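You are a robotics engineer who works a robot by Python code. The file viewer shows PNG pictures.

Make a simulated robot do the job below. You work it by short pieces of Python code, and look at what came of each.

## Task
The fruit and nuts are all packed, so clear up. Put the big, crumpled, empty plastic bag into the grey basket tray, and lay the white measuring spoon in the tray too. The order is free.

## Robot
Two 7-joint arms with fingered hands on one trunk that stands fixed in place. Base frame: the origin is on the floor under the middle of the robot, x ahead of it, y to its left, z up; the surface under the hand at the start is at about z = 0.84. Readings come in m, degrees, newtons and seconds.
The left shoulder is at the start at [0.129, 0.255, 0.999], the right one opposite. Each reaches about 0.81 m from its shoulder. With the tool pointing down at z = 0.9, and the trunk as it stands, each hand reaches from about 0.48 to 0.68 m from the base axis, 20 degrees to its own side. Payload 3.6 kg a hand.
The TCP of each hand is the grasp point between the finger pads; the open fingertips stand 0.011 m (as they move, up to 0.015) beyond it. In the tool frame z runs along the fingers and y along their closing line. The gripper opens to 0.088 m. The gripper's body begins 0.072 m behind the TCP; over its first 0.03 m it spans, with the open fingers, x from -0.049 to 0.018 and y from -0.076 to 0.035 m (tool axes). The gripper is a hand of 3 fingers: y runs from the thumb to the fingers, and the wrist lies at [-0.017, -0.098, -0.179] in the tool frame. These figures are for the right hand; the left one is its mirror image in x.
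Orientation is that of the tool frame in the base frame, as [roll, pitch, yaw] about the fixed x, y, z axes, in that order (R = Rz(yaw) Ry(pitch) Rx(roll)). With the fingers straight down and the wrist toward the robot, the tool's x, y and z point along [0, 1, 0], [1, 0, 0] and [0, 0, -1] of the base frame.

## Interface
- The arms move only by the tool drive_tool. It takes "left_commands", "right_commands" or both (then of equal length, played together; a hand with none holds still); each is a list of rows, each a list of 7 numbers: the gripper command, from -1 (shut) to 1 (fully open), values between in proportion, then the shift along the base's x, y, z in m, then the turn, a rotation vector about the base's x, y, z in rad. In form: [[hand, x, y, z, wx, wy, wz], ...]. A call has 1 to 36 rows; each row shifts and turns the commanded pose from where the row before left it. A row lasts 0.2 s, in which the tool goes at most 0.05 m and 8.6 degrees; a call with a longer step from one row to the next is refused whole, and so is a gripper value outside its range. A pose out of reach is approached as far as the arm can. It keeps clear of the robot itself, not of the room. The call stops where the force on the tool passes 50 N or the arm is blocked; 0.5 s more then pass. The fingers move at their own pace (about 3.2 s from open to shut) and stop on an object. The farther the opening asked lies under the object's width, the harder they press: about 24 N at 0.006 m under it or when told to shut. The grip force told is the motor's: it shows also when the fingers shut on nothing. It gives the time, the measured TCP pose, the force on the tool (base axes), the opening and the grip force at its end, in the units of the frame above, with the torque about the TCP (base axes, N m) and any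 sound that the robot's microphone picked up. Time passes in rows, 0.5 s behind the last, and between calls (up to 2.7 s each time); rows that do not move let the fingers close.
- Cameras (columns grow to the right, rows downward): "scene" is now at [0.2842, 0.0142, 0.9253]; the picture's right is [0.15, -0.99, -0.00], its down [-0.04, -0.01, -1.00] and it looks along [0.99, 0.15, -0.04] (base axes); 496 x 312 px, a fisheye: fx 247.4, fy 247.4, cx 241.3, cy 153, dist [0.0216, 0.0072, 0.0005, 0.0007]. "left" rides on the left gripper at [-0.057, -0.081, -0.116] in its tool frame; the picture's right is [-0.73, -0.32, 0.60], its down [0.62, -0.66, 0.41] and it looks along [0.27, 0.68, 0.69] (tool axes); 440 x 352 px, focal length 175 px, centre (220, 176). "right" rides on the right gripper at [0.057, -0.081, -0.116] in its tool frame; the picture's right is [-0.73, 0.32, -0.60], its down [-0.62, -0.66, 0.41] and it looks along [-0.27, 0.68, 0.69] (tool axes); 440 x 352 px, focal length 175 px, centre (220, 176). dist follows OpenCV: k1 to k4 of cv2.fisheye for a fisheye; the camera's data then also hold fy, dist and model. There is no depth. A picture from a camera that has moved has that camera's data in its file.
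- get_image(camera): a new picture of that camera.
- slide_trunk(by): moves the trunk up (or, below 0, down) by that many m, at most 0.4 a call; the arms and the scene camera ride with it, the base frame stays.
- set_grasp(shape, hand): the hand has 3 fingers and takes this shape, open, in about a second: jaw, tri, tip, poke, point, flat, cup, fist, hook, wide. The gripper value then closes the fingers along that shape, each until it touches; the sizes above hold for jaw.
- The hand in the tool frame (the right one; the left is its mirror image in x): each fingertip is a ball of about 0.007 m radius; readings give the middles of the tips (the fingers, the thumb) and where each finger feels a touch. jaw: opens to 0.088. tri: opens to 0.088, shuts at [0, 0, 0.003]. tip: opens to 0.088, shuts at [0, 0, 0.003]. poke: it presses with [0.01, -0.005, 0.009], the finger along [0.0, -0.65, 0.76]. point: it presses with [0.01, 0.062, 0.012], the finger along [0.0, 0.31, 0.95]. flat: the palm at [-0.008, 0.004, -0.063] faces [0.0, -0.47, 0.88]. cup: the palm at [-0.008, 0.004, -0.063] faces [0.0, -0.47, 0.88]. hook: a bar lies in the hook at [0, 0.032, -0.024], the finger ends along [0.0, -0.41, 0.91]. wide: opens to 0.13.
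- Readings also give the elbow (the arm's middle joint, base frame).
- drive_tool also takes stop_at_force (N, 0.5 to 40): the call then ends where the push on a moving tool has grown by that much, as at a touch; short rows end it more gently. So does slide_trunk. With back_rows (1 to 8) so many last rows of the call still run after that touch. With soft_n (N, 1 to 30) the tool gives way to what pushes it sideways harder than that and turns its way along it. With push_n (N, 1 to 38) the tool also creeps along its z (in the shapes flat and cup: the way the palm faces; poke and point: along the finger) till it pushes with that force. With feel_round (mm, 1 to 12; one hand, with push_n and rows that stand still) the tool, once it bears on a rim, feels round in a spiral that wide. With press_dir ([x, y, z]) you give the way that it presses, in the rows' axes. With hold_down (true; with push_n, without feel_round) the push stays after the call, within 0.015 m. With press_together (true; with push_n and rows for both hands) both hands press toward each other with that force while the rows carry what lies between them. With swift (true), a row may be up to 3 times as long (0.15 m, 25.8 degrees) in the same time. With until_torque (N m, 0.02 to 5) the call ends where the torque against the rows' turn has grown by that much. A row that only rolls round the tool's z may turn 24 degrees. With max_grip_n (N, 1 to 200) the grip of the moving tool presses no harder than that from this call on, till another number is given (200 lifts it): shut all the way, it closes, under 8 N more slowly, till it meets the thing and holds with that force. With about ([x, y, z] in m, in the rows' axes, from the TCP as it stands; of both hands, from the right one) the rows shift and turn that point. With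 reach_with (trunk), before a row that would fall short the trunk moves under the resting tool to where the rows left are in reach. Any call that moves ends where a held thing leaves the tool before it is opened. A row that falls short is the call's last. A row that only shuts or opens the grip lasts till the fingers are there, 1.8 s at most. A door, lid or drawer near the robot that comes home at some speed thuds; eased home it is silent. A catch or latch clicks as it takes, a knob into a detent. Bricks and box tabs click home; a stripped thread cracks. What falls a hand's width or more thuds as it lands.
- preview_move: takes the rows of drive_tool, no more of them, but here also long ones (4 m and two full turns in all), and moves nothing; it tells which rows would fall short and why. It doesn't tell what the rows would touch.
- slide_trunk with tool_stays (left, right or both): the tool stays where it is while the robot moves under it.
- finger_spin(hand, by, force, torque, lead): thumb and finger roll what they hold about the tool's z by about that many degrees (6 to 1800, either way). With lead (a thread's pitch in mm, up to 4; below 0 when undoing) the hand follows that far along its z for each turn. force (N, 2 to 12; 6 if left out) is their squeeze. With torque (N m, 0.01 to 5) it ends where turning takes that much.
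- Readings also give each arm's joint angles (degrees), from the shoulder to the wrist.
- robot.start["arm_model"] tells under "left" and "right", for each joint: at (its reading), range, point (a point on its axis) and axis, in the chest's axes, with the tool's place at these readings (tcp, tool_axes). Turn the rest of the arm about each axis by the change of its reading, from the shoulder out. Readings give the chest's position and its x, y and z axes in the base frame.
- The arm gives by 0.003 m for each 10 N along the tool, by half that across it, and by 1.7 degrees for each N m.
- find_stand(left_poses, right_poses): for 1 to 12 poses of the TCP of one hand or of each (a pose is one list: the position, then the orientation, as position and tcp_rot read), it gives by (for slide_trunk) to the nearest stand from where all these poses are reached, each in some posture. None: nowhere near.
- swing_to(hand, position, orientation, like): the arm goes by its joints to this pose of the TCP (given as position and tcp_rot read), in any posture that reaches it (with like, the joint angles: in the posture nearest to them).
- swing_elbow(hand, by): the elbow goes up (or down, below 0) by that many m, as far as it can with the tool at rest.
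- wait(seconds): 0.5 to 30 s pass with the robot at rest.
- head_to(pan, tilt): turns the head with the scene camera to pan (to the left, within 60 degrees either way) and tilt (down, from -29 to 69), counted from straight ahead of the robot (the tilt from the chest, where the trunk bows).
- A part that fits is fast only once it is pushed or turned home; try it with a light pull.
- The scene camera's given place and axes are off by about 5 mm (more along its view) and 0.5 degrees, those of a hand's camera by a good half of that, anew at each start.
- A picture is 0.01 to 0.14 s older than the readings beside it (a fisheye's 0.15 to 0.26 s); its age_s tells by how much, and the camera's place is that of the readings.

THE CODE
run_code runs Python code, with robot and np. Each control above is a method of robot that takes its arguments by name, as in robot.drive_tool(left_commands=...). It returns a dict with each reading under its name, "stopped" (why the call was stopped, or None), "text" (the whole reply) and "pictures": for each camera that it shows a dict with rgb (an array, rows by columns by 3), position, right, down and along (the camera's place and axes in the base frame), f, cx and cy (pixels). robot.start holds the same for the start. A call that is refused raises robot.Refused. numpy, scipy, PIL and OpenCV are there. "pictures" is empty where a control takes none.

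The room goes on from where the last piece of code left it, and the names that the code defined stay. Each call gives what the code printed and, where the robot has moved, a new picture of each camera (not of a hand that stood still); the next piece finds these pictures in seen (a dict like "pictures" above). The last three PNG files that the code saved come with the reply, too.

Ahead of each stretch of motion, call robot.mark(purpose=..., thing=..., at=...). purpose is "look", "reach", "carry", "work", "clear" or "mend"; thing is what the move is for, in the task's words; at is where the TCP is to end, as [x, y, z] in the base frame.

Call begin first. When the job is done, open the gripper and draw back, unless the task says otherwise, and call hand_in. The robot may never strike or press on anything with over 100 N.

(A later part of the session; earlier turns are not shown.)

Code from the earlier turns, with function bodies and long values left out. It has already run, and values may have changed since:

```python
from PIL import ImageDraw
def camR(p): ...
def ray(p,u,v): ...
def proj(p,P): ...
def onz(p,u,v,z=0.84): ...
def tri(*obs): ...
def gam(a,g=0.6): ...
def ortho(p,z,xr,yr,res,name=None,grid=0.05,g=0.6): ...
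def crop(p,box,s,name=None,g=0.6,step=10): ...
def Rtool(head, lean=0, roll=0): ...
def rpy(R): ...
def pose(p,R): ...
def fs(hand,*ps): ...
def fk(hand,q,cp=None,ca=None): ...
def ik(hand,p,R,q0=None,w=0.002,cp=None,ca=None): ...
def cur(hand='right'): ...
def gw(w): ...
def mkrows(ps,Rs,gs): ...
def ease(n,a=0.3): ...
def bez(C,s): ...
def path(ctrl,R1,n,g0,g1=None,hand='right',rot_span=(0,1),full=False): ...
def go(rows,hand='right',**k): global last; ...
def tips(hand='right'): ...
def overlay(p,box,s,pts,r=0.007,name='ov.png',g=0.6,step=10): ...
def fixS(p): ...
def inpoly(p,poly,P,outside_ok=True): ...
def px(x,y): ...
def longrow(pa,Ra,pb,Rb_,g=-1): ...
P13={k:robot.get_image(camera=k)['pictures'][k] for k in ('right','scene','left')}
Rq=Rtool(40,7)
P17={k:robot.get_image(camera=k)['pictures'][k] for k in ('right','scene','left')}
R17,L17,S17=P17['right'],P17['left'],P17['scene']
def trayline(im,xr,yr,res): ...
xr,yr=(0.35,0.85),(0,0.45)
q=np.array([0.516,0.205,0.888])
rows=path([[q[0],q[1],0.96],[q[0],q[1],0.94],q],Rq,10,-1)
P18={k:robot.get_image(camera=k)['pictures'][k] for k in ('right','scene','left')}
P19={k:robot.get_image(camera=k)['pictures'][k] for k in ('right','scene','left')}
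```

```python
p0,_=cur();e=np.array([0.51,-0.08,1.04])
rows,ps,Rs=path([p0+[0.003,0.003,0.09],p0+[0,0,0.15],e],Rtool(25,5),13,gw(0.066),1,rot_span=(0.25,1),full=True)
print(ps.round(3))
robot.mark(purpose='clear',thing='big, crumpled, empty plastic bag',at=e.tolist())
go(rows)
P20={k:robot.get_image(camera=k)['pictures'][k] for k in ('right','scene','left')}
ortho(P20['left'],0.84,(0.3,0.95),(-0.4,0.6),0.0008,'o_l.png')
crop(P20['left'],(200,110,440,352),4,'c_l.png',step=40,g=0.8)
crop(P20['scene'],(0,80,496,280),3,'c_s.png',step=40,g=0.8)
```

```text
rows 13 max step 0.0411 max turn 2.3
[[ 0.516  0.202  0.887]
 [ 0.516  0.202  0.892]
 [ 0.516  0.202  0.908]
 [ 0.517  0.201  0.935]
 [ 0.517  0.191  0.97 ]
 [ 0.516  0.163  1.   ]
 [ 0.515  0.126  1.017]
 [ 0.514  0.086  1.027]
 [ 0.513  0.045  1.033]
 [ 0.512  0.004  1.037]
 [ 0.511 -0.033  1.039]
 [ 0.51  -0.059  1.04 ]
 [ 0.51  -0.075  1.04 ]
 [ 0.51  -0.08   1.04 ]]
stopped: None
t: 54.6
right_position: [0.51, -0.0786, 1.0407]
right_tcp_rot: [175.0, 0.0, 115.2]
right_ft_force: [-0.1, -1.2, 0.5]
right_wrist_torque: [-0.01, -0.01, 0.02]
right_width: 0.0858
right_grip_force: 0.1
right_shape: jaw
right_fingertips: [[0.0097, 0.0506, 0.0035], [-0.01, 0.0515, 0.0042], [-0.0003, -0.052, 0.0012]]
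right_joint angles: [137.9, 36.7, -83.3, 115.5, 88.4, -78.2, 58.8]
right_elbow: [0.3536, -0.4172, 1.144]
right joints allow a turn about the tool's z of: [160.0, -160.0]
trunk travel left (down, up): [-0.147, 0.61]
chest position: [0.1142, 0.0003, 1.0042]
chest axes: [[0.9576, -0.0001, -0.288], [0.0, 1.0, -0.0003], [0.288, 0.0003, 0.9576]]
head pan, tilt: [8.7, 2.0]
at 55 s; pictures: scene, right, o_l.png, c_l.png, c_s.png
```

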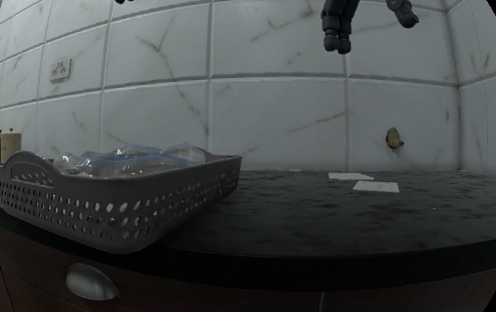

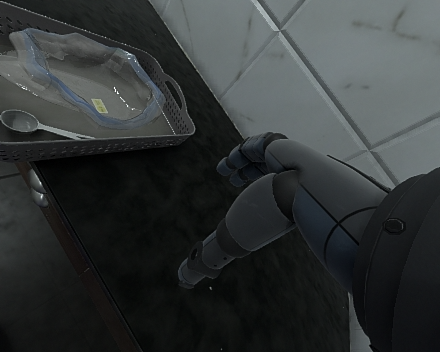

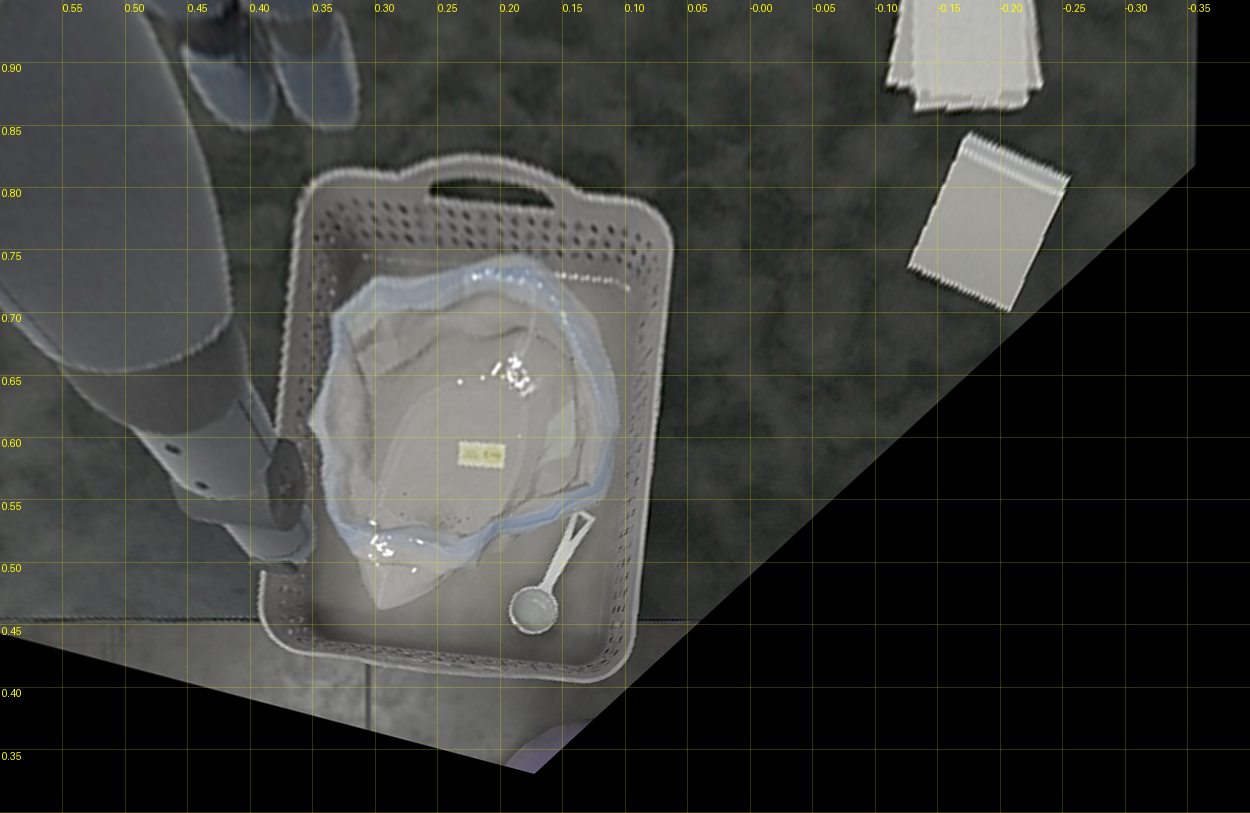

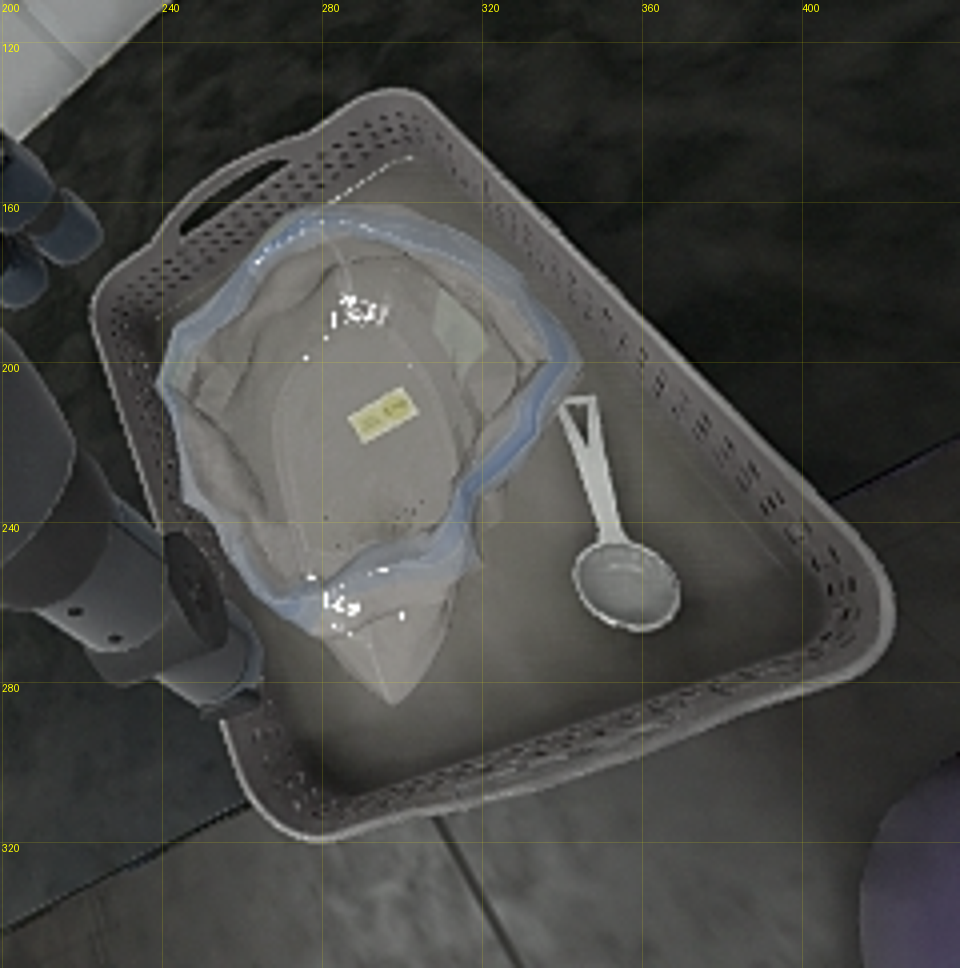

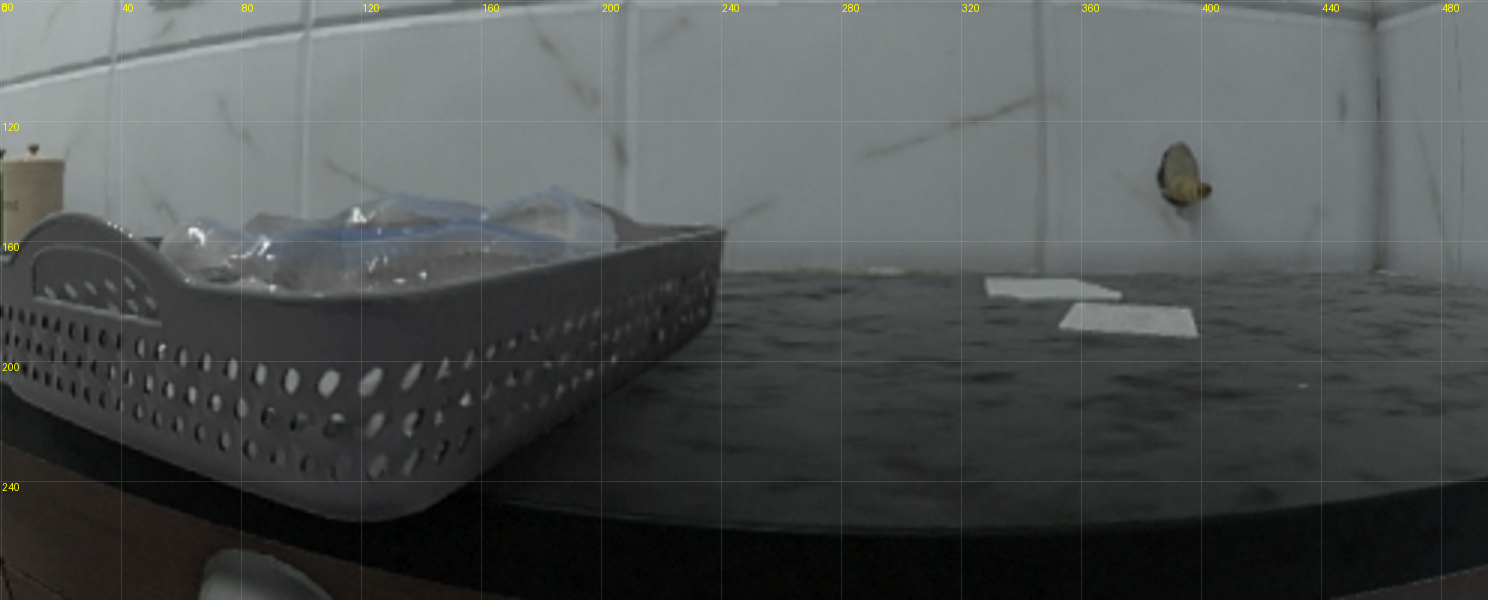

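Request:
hand_in()

```text
Handed in.
```

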